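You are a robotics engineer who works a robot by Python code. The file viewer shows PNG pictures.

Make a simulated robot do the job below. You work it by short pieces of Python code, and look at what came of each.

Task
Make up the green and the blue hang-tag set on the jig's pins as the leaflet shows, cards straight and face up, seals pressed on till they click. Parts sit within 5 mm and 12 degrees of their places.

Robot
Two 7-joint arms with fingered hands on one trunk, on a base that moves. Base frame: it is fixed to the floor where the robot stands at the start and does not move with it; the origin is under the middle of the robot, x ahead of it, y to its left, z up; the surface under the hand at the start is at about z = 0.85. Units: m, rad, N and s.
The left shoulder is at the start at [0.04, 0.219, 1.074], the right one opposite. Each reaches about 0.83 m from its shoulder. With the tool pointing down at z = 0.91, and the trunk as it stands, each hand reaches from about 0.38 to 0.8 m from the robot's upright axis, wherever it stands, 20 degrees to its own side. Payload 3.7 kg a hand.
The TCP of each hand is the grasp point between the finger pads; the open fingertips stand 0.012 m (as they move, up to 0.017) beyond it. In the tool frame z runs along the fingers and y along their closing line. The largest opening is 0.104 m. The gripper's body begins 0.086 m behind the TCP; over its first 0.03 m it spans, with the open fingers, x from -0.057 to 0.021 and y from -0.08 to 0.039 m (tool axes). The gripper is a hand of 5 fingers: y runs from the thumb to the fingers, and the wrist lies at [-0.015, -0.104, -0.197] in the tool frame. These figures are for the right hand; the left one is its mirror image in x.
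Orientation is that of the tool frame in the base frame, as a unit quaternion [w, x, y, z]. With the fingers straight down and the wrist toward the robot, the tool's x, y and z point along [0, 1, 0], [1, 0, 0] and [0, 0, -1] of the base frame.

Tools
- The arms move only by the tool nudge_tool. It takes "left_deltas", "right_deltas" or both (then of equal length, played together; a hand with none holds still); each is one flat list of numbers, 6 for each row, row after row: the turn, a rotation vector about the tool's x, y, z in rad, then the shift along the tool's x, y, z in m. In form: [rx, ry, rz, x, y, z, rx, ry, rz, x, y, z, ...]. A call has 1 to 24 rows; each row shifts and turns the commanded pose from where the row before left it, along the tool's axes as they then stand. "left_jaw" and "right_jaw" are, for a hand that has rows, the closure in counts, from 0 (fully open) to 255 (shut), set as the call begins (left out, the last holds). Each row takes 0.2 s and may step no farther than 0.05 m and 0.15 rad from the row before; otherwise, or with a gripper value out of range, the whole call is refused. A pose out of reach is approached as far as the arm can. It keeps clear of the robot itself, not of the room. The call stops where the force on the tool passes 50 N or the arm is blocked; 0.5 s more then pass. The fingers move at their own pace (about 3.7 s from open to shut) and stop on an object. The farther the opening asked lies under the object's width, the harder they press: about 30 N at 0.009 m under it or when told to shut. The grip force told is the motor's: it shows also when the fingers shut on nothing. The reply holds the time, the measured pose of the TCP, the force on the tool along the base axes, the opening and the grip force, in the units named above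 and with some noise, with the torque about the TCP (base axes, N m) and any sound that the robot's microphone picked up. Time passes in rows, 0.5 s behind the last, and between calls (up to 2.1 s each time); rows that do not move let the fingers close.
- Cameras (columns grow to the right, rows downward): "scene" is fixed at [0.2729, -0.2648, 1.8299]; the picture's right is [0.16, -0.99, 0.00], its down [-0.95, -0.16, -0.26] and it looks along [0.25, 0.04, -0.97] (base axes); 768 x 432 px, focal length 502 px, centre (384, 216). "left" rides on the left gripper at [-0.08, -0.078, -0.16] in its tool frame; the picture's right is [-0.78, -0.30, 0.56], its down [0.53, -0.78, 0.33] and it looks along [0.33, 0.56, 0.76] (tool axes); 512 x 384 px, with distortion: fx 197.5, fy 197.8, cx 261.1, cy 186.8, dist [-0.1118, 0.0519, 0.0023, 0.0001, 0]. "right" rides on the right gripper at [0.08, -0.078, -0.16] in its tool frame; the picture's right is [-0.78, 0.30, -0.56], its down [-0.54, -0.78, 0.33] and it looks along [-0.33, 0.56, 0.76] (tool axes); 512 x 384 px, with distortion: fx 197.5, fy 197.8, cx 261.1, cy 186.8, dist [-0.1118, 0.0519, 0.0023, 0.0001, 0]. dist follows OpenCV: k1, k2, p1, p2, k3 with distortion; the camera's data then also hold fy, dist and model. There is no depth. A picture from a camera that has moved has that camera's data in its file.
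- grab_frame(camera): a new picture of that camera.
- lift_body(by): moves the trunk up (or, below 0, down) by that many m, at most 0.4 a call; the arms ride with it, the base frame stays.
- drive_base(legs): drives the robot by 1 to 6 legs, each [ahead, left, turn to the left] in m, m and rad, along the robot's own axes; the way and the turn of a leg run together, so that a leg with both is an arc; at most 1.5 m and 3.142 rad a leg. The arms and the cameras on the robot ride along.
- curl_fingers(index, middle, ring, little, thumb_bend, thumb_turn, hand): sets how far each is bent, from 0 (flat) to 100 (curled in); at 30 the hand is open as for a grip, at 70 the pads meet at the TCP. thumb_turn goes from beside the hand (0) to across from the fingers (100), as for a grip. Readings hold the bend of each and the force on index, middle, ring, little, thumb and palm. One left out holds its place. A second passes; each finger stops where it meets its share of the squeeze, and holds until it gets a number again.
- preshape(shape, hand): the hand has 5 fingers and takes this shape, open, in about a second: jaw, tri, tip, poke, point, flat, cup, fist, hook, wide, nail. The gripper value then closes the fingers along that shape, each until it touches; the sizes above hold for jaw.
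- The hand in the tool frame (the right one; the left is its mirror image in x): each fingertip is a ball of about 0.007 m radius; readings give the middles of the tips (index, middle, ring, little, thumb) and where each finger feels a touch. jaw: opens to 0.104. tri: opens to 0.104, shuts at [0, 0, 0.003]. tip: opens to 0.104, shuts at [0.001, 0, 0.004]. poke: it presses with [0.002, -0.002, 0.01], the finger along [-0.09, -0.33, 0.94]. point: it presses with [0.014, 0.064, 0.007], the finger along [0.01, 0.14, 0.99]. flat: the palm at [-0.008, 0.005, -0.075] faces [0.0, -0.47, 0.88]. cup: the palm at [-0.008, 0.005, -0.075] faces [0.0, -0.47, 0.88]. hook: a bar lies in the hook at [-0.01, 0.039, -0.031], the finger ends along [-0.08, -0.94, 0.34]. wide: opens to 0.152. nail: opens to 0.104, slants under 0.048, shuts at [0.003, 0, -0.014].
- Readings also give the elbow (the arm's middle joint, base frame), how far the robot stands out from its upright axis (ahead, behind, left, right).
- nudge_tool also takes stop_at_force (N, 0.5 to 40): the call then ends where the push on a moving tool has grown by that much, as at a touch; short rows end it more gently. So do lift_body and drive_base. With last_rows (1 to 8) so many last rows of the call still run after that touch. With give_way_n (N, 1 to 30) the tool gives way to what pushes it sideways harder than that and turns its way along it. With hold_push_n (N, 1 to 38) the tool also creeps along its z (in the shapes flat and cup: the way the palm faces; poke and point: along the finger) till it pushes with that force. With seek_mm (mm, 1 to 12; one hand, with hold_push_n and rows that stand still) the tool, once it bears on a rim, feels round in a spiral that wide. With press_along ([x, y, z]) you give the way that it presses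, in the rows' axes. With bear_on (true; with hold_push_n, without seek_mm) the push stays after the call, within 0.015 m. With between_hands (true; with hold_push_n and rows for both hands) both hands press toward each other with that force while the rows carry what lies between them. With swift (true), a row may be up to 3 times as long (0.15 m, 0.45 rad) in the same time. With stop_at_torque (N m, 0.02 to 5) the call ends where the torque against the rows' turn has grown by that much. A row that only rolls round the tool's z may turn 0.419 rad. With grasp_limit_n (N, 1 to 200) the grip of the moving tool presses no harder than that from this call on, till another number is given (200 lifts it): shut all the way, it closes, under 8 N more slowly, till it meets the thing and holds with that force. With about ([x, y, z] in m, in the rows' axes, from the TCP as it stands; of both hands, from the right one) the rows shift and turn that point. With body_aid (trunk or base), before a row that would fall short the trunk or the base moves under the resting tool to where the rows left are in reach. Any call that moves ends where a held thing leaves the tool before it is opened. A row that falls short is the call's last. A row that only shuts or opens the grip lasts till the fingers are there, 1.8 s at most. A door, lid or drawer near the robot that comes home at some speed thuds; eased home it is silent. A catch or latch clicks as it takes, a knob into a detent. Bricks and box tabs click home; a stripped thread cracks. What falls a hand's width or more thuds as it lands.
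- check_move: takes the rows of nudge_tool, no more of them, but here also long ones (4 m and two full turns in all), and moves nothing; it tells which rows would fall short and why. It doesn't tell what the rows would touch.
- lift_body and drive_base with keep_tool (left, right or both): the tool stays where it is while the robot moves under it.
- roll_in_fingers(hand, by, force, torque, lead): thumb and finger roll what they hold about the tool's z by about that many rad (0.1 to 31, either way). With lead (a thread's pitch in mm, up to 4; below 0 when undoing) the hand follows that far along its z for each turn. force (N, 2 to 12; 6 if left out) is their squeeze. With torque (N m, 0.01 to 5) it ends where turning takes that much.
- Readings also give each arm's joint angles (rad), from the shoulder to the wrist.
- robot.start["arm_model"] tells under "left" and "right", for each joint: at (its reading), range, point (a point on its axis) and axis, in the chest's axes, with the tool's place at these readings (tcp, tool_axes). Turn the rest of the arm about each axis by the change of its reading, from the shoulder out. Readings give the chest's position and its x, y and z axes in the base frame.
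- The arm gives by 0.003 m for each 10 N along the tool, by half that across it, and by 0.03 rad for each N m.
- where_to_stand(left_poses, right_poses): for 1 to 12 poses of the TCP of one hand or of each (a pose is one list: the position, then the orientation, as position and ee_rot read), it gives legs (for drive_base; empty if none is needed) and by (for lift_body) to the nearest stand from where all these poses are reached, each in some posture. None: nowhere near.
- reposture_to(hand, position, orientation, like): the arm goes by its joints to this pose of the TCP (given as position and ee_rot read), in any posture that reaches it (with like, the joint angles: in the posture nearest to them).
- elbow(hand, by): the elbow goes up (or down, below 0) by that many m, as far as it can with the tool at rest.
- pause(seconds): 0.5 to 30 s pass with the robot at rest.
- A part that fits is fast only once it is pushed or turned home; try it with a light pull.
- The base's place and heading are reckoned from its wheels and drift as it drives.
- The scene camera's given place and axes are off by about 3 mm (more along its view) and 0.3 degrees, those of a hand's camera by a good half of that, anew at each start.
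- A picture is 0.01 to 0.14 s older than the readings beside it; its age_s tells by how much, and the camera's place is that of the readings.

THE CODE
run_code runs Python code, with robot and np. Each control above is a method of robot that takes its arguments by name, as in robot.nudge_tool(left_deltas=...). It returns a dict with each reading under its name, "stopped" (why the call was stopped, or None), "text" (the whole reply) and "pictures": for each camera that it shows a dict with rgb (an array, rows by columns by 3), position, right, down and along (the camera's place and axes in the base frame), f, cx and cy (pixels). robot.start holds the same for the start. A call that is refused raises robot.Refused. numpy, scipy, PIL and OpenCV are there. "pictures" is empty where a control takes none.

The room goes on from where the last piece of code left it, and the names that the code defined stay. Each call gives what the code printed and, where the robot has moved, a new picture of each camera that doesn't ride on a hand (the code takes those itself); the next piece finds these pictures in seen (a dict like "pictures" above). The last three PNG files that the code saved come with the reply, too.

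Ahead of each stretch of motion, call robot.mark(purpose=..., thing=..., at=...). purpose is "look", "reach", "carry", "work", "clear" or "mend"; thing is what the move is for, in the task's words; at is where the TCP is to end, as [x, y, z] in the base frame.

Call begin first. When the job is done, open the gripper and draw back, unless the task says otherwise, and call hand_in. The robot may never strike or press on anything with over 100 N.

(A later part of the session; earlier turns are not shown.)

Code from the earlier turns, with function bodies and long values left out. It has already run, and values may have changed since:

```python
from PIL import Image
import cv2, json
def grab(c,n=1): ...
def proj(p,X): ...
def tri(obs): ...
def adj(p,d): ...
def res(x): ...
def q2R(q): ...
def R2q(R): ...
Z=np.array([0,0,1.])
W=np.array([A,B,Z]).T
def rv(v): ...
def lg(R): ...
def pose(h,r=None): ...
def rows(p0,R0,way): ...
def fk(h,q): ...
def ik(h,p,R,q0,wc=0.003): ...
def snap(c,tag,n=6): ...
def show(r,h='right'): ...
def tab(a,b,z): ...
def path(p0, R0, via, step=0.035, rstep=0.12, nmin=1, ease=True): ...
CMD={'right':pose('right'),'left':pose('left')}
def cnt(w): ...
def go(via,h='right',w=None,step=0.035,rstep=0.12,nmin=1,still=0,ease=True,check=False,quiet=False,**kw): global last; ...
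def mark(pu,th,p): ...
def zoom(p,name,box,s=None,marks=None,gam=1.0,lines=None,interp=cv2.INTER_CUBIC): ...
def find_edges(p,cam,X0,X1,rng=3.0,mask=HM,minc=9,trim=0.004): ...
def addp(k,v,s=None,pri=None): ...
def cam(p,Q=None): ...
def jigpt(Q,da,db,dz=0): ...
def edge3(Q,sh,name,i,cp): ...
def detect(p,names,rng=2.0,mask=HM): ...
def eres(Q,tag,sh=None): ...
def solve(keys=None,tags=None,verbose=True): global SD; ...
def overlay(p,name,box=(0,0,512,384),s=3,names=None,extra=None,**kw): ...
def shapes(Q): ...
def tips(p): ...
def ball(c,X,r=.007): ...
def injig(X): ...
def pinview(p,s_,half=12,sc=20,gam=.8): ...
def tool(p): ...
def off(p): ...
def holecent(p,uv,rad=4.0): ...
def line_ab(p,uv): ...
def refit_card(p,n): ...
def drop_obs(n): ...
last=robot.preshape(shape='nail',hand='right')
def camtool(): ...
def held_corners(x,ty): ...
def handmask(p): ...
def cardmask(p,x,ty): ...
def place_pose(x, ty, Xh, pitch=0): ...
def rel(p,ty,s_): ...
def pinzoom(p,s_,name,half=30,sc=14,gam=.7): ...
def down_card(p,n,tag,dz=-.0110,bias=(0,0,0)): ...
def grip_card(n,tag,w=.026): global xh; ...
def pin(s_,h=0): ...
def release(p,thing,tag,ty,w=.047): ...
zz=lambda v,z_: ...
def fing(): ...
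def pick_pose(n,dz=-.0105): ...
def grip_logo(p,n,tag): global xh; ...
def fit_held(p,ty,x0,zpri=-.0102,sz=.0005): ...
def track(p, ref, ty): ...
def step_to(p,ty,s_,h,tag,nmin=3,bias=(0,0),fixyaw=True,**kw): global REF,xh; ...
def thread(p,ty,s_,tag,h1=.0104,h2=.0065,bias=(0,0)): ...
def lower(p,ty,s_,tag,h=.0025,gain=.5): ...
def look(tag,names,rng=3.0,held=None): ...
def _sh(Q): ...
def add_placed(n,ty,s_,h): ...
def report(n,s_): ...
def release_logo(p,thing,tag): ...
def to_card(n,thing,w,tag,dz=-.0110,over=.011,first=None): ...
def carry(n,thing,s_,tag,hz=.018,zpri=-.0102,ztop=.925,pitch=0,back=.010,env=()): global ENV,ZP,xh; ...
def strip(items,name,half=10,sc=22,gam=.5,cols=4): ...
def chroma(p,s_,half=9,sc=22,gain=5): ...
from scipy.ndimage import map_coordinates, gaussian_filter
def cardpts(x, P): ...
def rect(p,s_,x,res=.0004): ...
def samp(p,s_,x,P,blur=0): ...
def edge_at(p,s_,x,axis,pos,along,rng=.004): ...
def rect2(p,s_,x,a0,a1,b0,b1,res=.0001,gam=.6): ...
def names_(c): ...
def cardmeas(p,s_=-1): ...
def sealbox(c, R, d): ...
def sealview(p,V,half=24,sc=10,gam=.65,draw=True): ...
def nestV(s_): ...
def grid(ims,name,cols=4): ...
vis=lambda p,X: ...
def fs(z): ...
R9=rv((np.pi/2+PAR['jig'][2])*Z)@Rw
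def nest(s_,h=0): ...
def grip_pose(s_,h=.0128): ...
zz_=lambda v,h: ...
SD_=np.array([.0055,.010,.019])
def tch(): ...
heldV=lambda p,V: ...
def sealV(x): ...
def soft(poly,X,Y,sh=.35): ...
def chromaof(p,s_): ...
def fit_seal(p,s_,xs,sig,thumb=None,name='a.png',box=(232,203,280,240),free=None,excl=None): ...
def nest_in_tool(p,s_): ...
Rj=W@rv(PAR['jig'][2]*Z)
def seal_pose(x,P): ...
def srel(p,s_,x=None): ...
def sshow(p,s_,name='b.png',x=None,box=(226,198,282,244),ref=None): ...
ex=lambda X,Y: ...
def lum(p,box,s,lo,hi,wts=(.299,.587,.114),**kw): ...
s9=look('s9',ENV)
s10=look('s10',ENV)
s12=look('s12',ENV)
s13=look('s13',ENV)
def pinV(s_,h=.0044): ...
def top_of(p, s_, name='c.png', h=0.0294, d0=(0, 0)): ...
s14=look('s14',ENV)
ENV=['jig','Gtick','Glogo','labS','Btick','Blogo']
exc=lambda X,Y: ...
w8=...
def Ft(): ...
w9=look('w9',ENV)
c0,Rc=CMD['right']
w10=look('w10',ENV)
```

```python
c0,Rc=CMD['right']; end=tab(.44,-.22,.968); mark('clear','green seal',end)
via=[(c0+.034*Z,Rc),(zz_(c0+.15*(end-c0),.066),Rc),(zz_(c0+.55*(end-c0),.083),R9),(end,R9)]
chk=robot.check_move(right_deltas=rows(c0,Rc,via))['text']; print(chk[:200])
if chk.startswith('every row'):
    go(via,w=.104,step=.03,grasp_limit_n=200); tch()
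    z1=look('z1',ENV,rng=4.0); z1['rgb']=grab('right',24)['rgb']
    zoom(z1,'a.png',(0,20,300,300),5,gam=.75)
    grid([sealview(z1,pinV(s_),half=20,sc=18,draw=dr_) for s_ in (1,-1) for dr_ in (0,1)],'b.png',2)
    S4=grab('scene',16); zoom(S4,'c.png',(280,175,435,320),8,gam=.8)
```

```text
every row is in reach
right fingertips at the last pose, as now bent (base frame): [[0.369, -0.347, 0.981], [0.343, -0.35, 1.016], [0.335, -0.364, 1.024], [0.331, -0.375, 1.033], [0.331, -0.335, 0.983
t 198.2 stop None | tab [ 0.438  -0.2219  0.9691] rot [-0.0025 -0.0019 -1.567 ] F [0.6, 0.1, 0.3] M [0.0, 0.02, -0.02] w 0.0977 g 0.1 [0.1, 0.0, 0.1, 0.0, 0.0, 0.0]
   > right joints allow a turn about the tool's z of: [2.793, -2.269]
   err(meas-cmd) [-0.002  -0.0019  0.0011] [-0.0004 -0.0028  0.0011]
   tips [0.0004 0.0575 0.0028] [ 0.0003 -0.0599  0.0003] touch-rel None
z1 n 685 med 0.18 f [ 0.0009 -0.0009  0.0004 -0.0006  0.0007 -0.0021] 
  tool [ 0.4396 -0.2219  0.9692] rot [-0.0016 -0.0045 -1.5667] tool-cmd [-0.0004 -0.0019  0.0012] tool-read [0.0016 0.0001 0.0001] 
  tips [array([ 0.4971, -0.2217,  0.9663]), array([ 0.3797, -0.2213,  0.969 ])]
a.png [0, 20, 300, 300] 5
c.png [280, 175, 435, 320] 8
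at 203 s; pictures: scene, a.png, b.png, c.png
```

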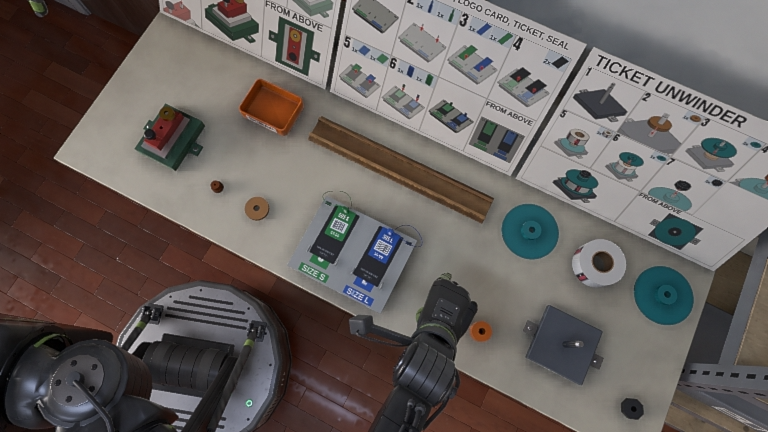

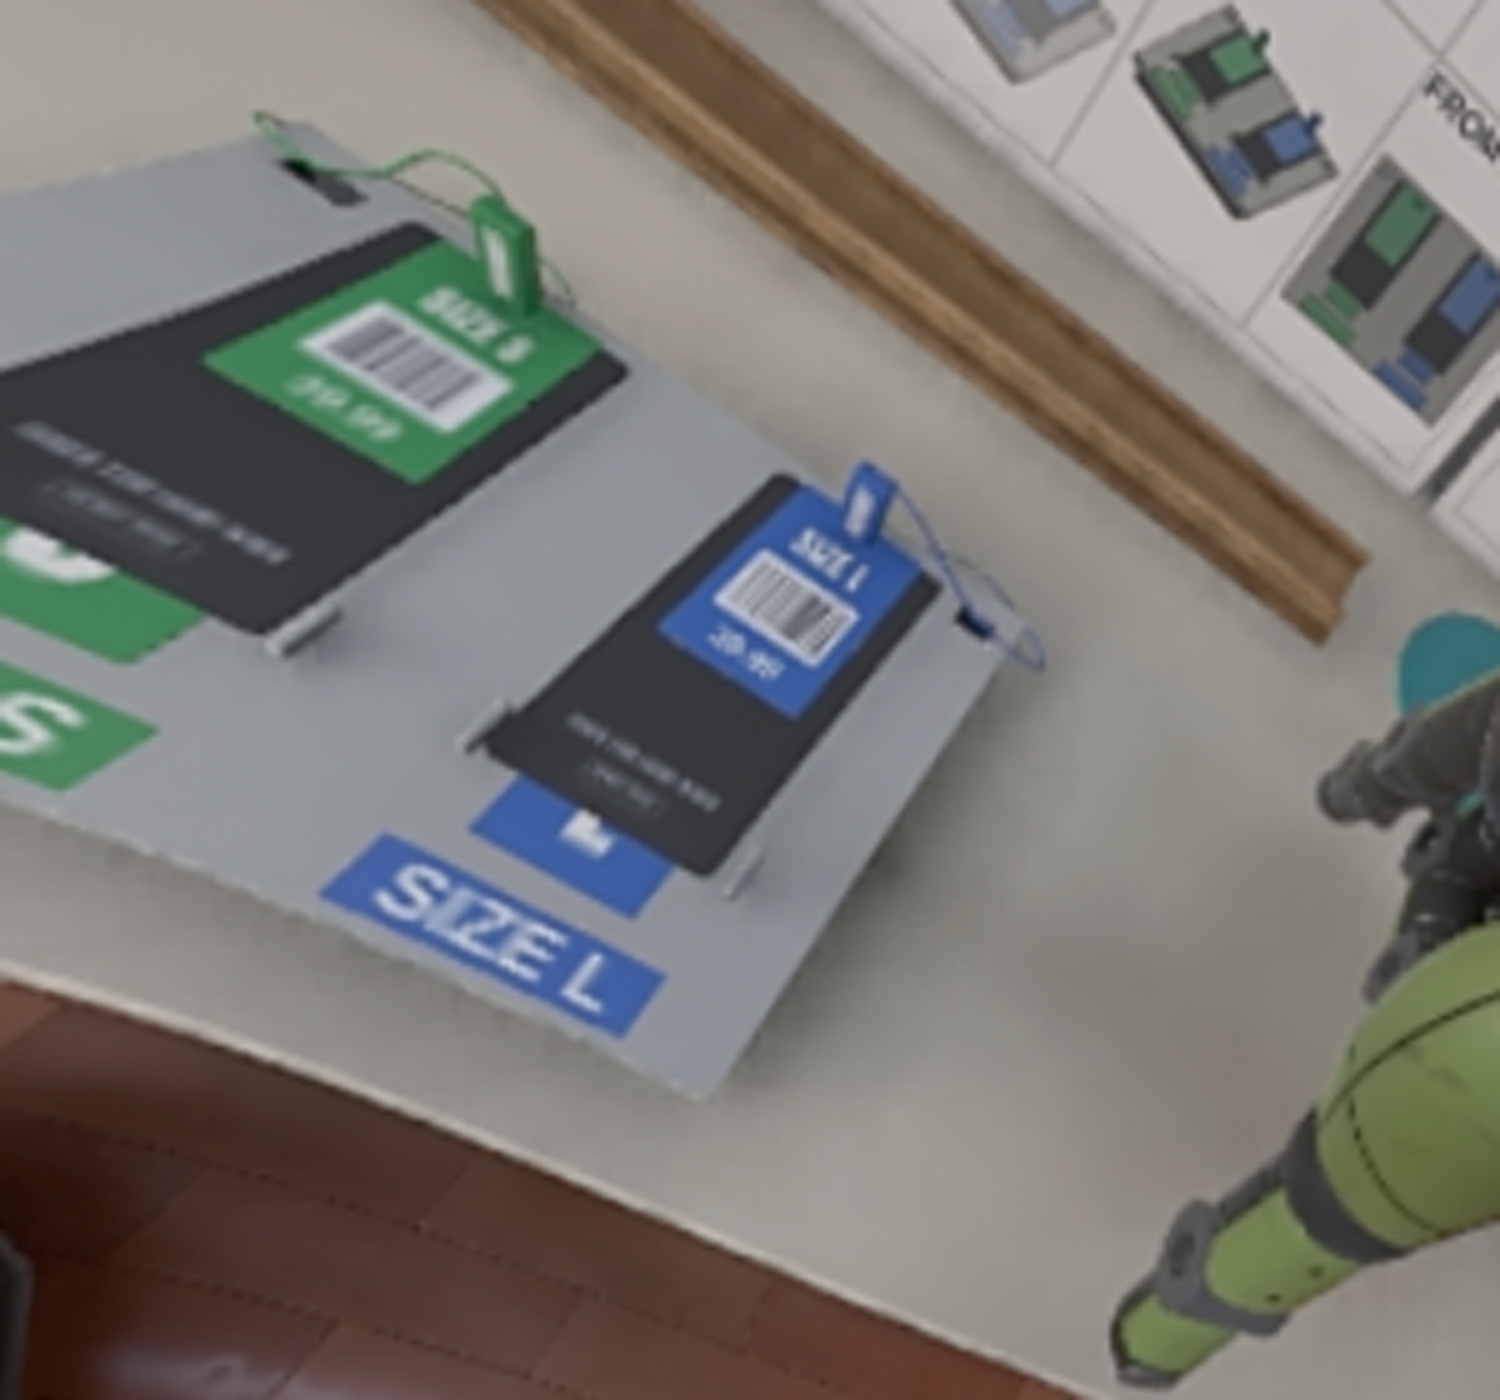

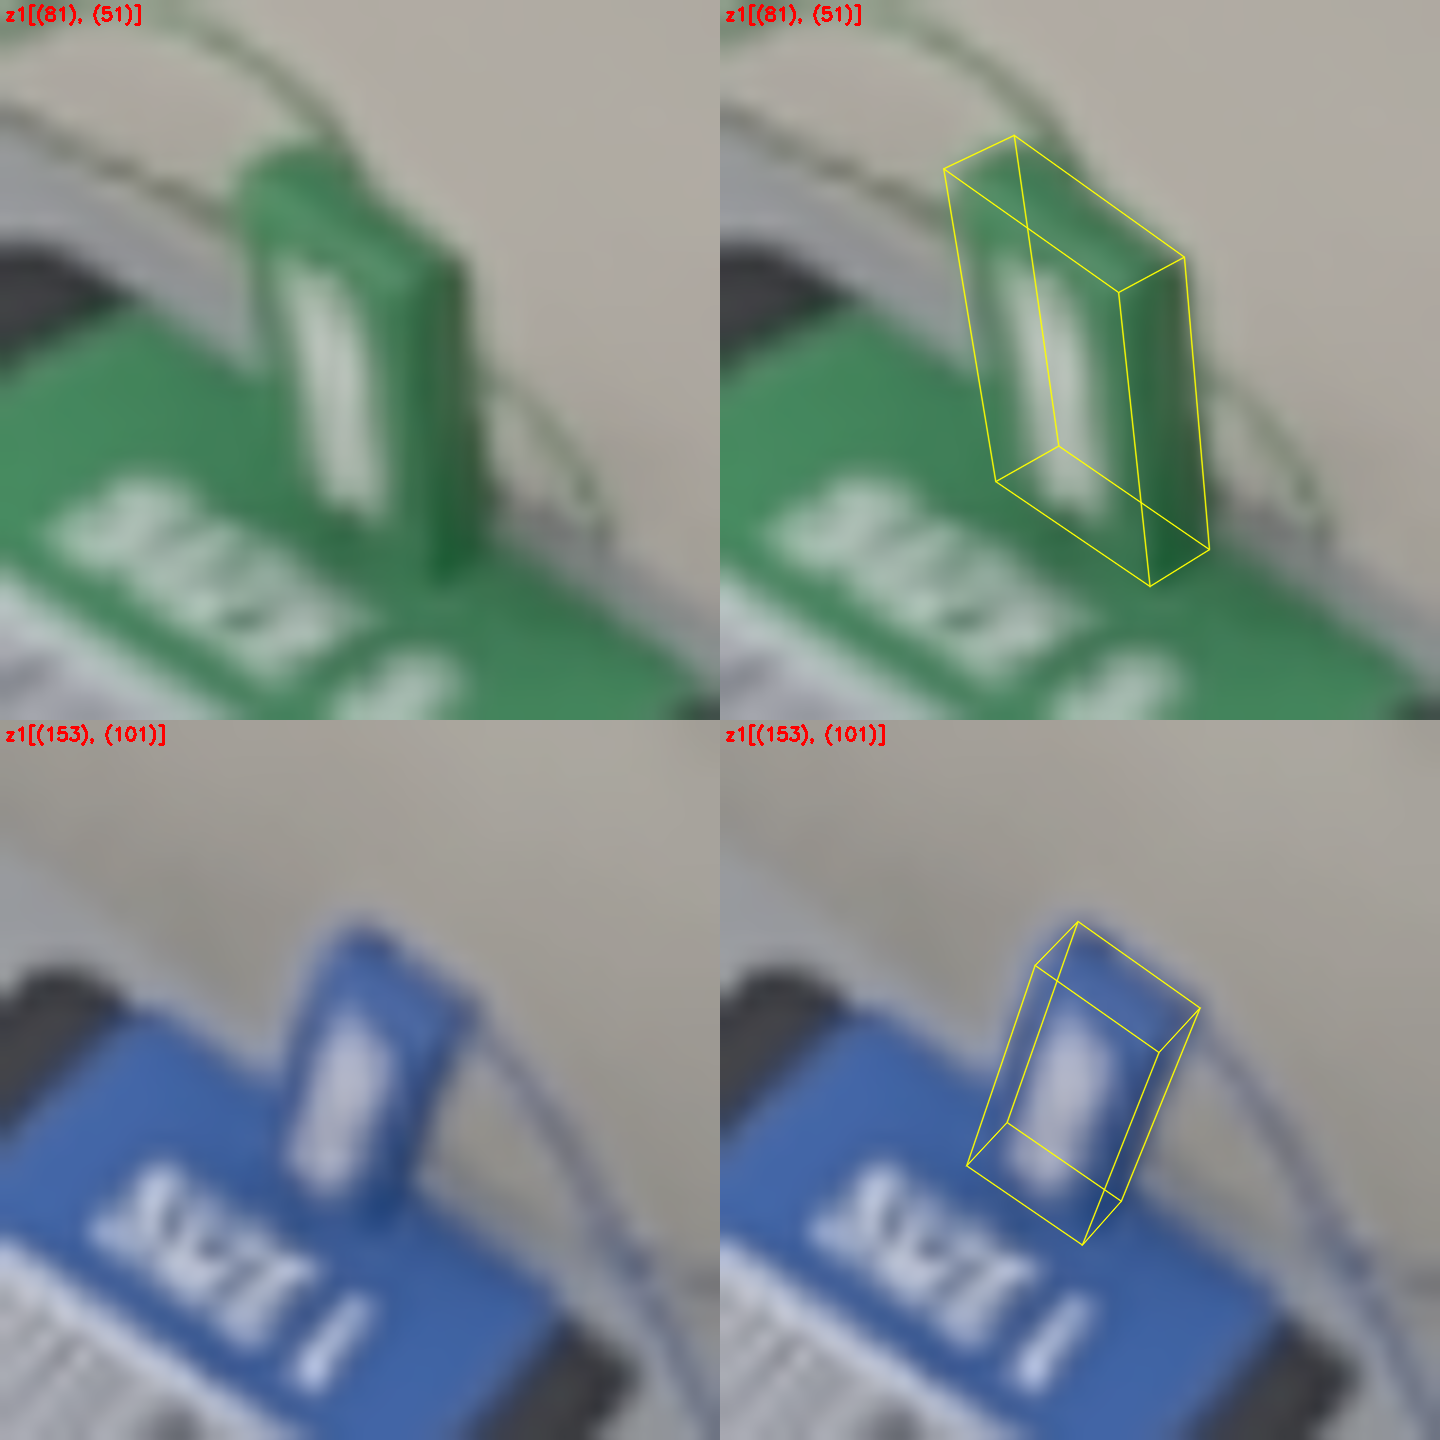

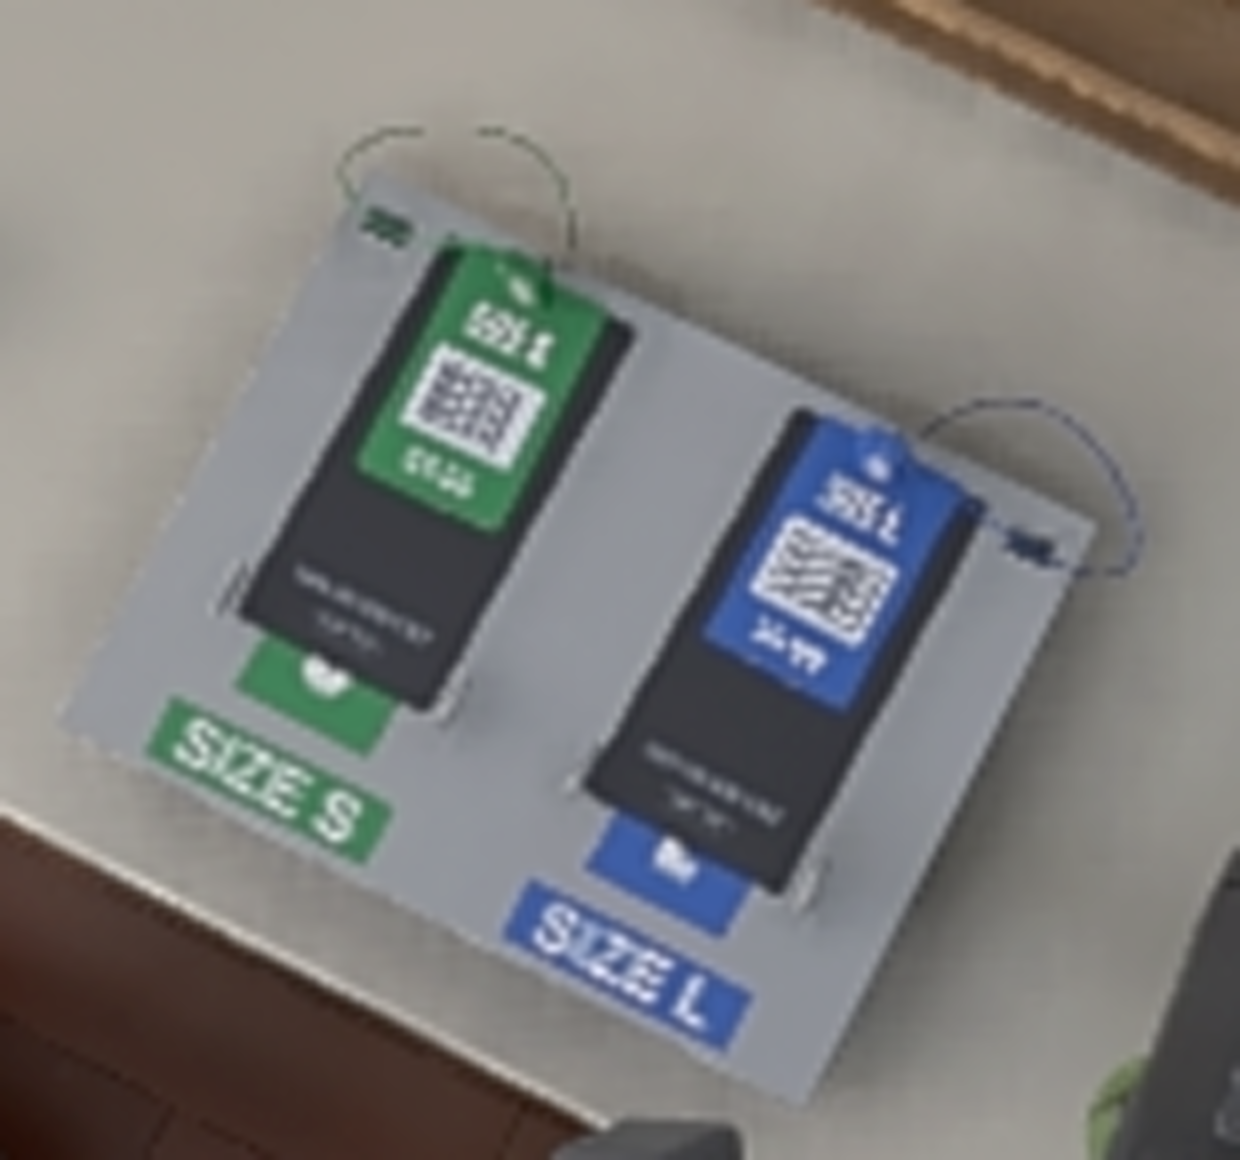

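```python
def face(p,s_):
    bb,hh=np.meshgrid(np.arange(.008,-.008,-.0001),np.arange(.034,.0,-.0001)); X=pin(s_)+(np.c_[np.full(bb.size,-SD_[0]/2),bb.ravel(),hh.ravel()])@Rj.T
    u=proj(cam(p),X)-.5; im=cv2.remap(p['rgb'],u[:,0].reshape(bb.shape).astype('f4'),u[:,1].reshape(bb.shape).astype('f4'),cv2.INTER_CUBIC)
    r=im[...,0].astype(float); m=(np.abs(bb)<.0038)&(hh>.006)&(hh<.028); lo,hi=np.percentile(r[m],[10,97]); wgt=np.clip((r-lo)/(hi-lo)-.35,0,.3)*m
    b_,h_=(bb*wgt).sum()/wgt.sum(),(hh*wgt).sum()/wgt.sum(); print(p['tag'],s_,'label b %.2f h %.2f'%(b_*1e3,h_*1e3))
    return cv2.resize((255*(im/255.)**.7).astype('u1'),None,fx=2,fy=2),proj(cam(p),pin(s_)+Rj@np.array([-SD_[0]/2,b_,h_]))[0]
ims=[]
for s_,ps in ((1,(z1,w10)),(-1,(z1,s14))):
    ob=[]
    for q in ps:
        im,uv=face(q,s_); ims.append(im); ob.append((cam(q),uv))
    X=tri(ob); X=X[0] if isinstance(X,tuple) else X; print('  label centre rel pin',np.round(Rj.T@(X-pin(s_))*1e3,2))
grid(ims,'a.png',4)
for n_,s_ in (('Gband',1),('Bband',-1)): add_placed(n_,0,s_,.0005)
for r_ in (3,1.5):
    detect(z1,['jig','labS','Gtick','Glogo','Btick','Blogo'],r_,handmask(z1)); solve(['Gtick','Glogo','Btick','Blogo'],['z1'],verbose=False)
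for n_,s_ in (('Glogo',1),('Gtick',1),('Blogo',-1),('Btick',-1)): report(n_,s_)
for s_ in (1,-1):
    xb=[0,0,.0005,0,0,0]; al=np.arange(-.115,-.106,.0005); r_=edge_at(z1,s_,xb,1,-.0187,al,.005); print('band',s_,'right edge off mm %.1f -> deg %.1f'%(r_+18.7,np.degrees((r_+18.7)/110)),'near end',round(edge_at(z1,s_,xb,0,-.118,np.arange(-.015,-.008,.0005),.004),1))
Image.fromarray(np.vstack([robot.start['pictures']['scene']['rgb'],S4['rgb']])).resize((1152,1296)).save('b.png')
```

```text
z1 1 label b -0.02 h 16.92
w10 1 label b 0.05 h 15.56
  label centre rel pin [-2.75  0.29 16.33]
z1 -1 label b 0.13 h 17.48
s14 -1 label b 0.22 h 17.33
  label centre rel pin [-2.67  0.18 17.29]
Glogo hole-pin mm [ 0.059  -0.5696] yaw deg -0.37
Gtick hole-pin mm [0.1744 0.346 ] yaw deg 1.23
Blogo hole-pin mm [ 0.1924 -0.24  ] yaw deg -1.22
Btick hole-pin mm [ 0.7975 -0.0186] yaw deg -1.11
band 1 right edge off mm -0.4 -> deg -0.2 near end -117.2
band -1 right edge off mm 1.4 -> deg 0.7 near end -117.3
at 203 s; pictures: a.png, b.png
```

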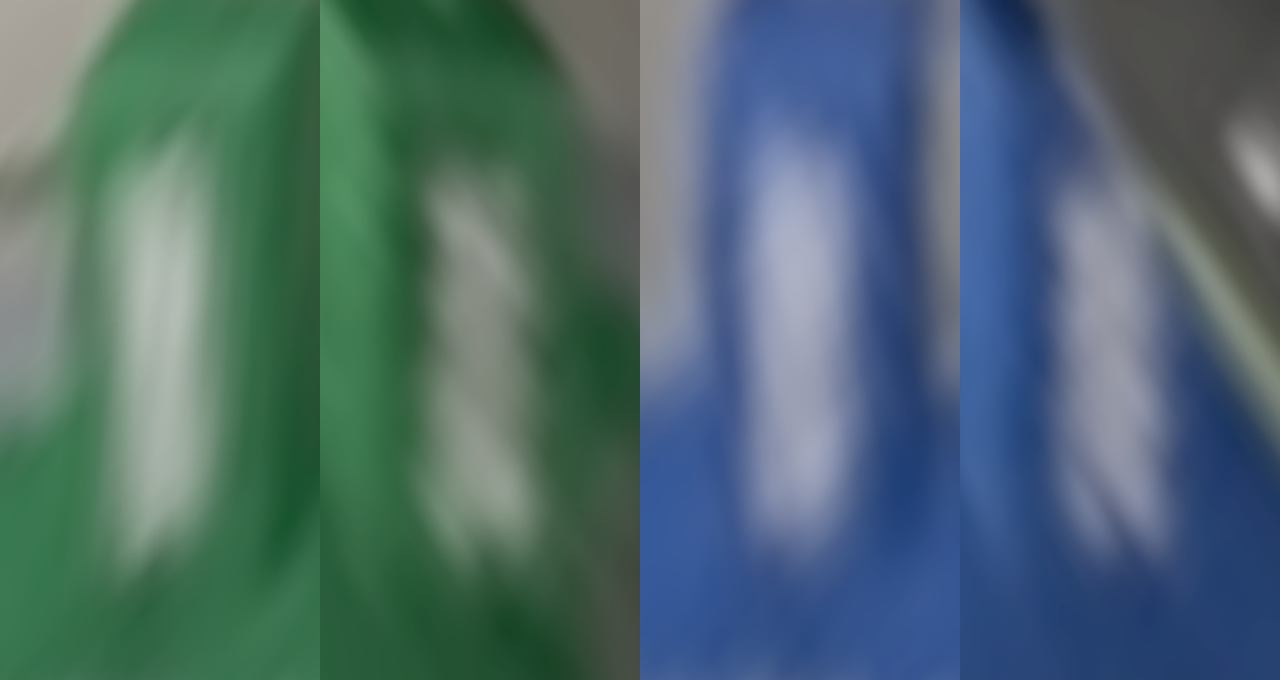

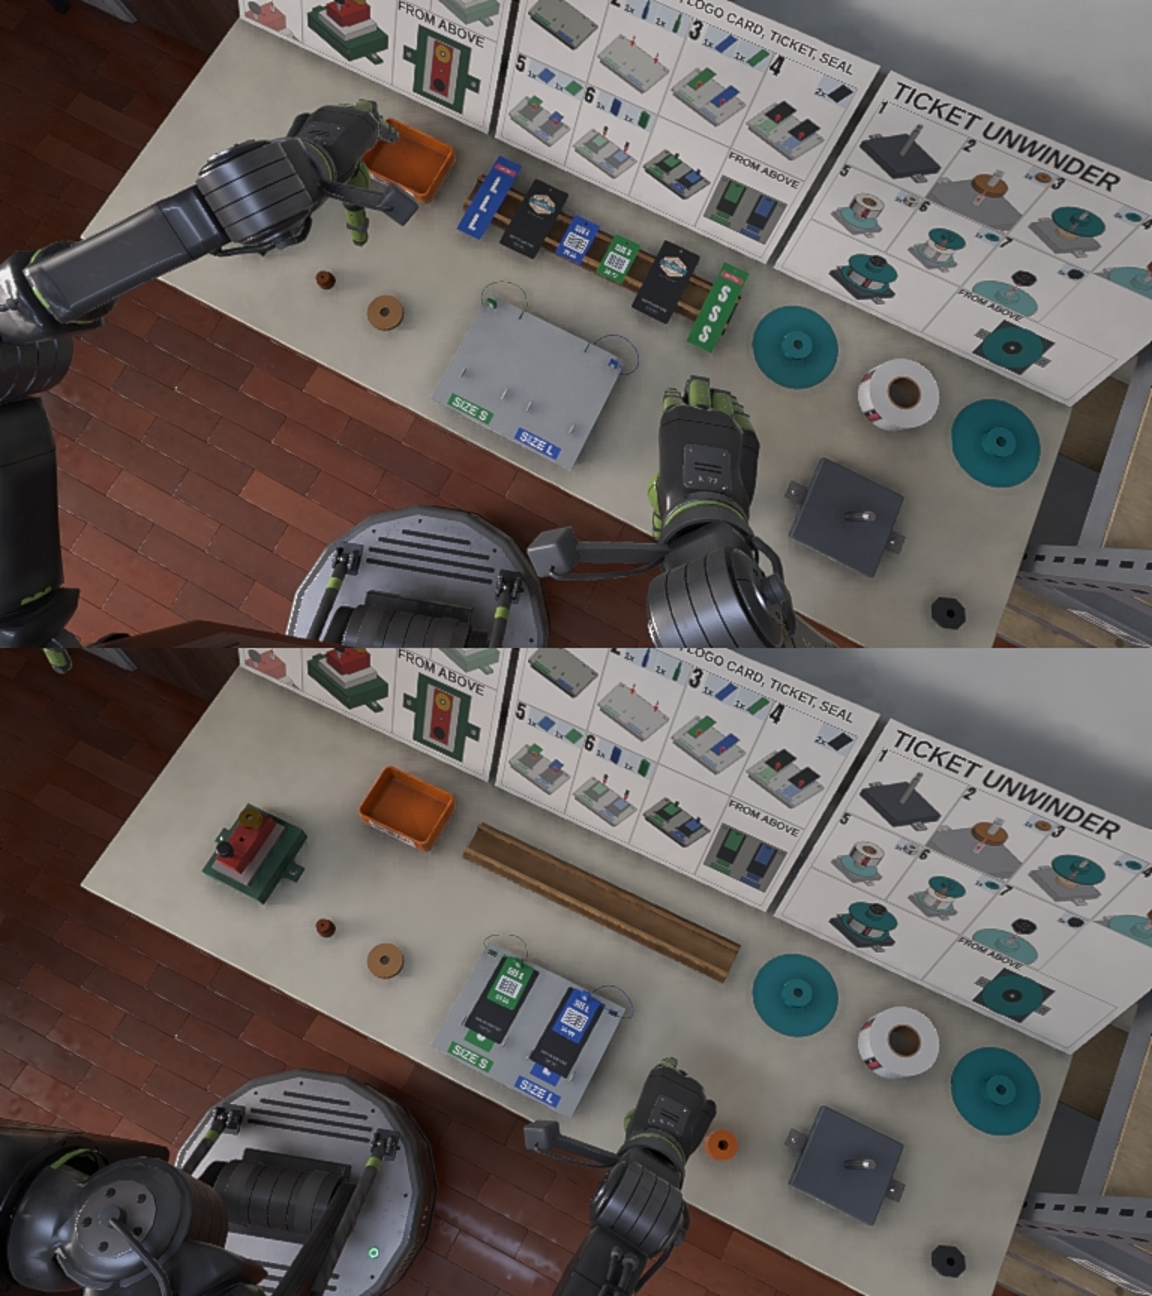

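```python
def side(p,s_):
    aa,hh=np.meshgrid(np.arange(.006,-.006,-.0001),np.arange(.036,.0,-.0001)); X=pin(s_)+(np.c_[aa.ravel(),np.full(aa.size,SD_[1]/2),hh.ravel()])@Rj.T
    u=proj(cam(p),X)-.5; im=cv2.remap(p['rgb'],u[:,0].reshape(aa.shape).astype('f4'),u[:,1].reshape(aa.shape).astype('f4'),cv2.INTER_CUBIC)
    y=map_coordinates(p['rgb'].astype(float)@[.299,.587,.114],[u[:,1],u[:,0]],order=3).reshape(aa.shape)
    pr=gaussian_filter(y[:,np.abs(aa[0]-.0002)<.0014].mean(1),3); g_=np.gradient(pr); h_=hh[:,0]; g_[(h_<.025)]=0; i=g_.argmax(); wg=np.clip(g_-.5*g_[i],0,None)*(np.abs(h_-h_[i])<.002)
    lft=edge_at(p,s_,[0,0,.0016,0,0,0],1,.027,np.arange(-.02,.0,.0005))
    print(p['tag'],'top edge h %.2f'%((h_*wg).sum()/wg.sum()*1e3),'logo left edge %.2f'%lft)
    im=cv2.resize((255*(im/255.)**.7).astype('u1'),None,fx=2,fy=2); cv2.putText(im,p['tag'],(5,20),0,.7,(255,255,0),2); cv2.line(im,(0,132),(30,132),(255,0,0)); return im
grid([side(q,-1) for q in (s9,s10,s12,s13,s14)]+[side(q,1) for q in (w9,w10)],'a.png',7)
```

```text
s9 top edge h 28.75 logo left edge 27.08
s10 top edge h 28.68 logo left edge 27.12
s12 top edge h 28.79 logo left edge 27.27
s13 top edge h 29.17 logo left edge 27.25
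s14 top edge h 28.83 logo left edge 27.15
w9 top edge h 29.13 logo left edge 26.54
w10 top edge h 29.11 logo left edge 26.62
at 203 s; pictures: a.png
```

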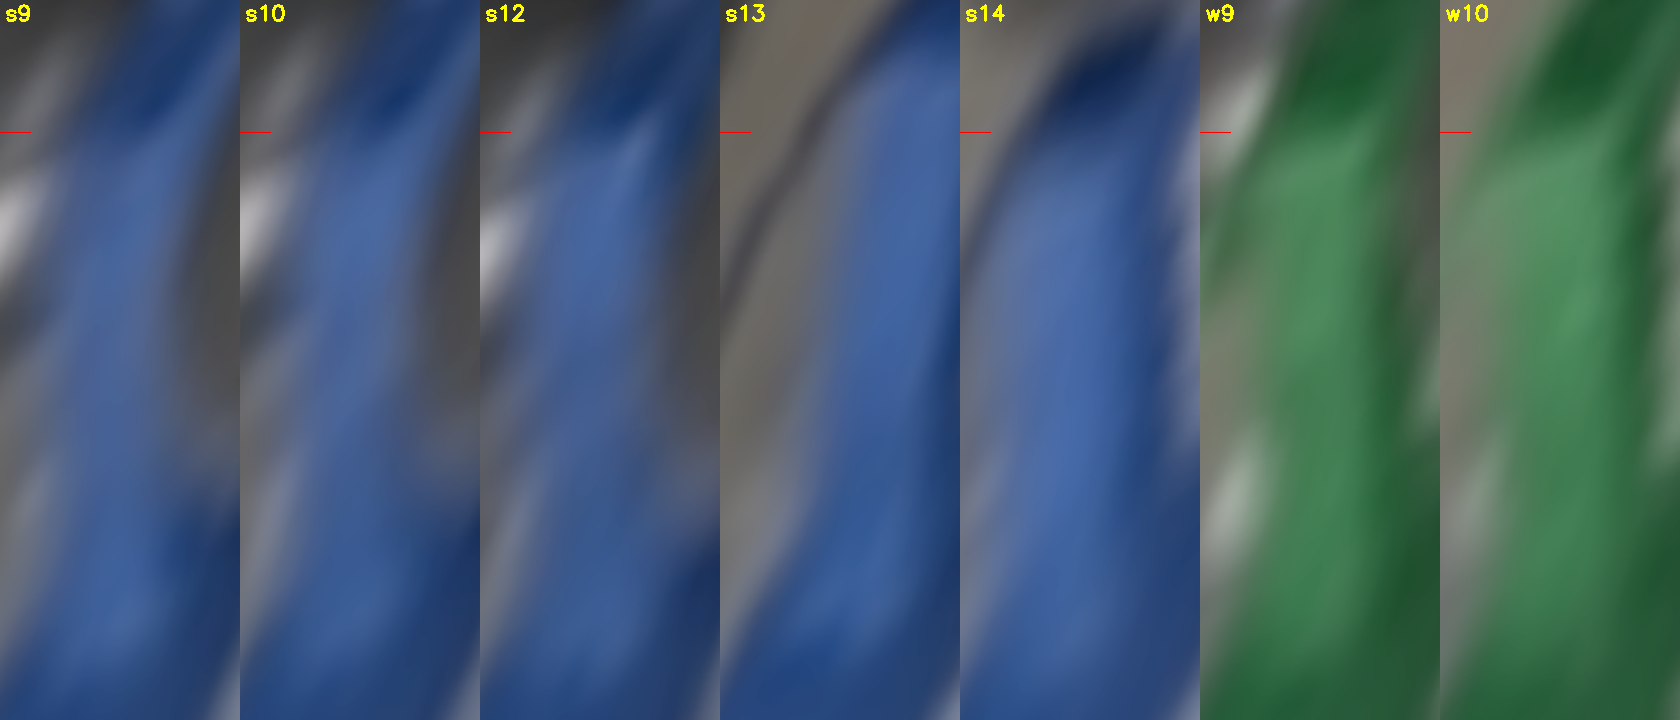

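```python
r = robot.grab_frame(camera="scene")
from PIL import Image
p = r["pictures"]["scene"]
im = Image.fromarray(np.asarray(p["rgb"]).astype(np.uint8))
im.resize((1536, 864), Image.LANCZOS).save("final_scene.png")
print(r.get("text", "")[:1500])
```

```text
taken
at 205 s; pictures: final_scene.png
```

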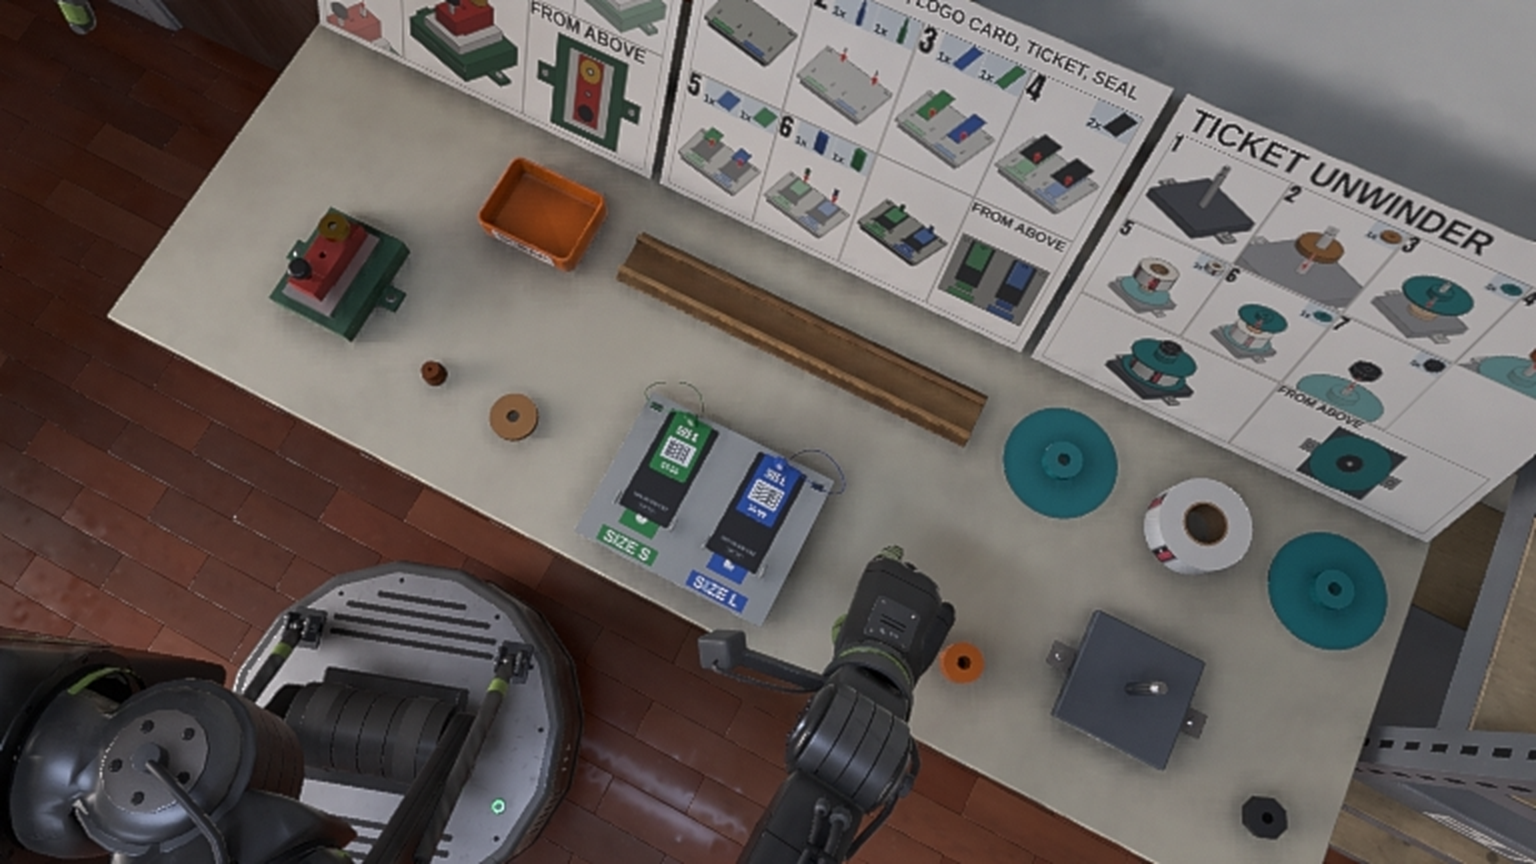

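Request:
hand_in()

```text
Handed in.
```

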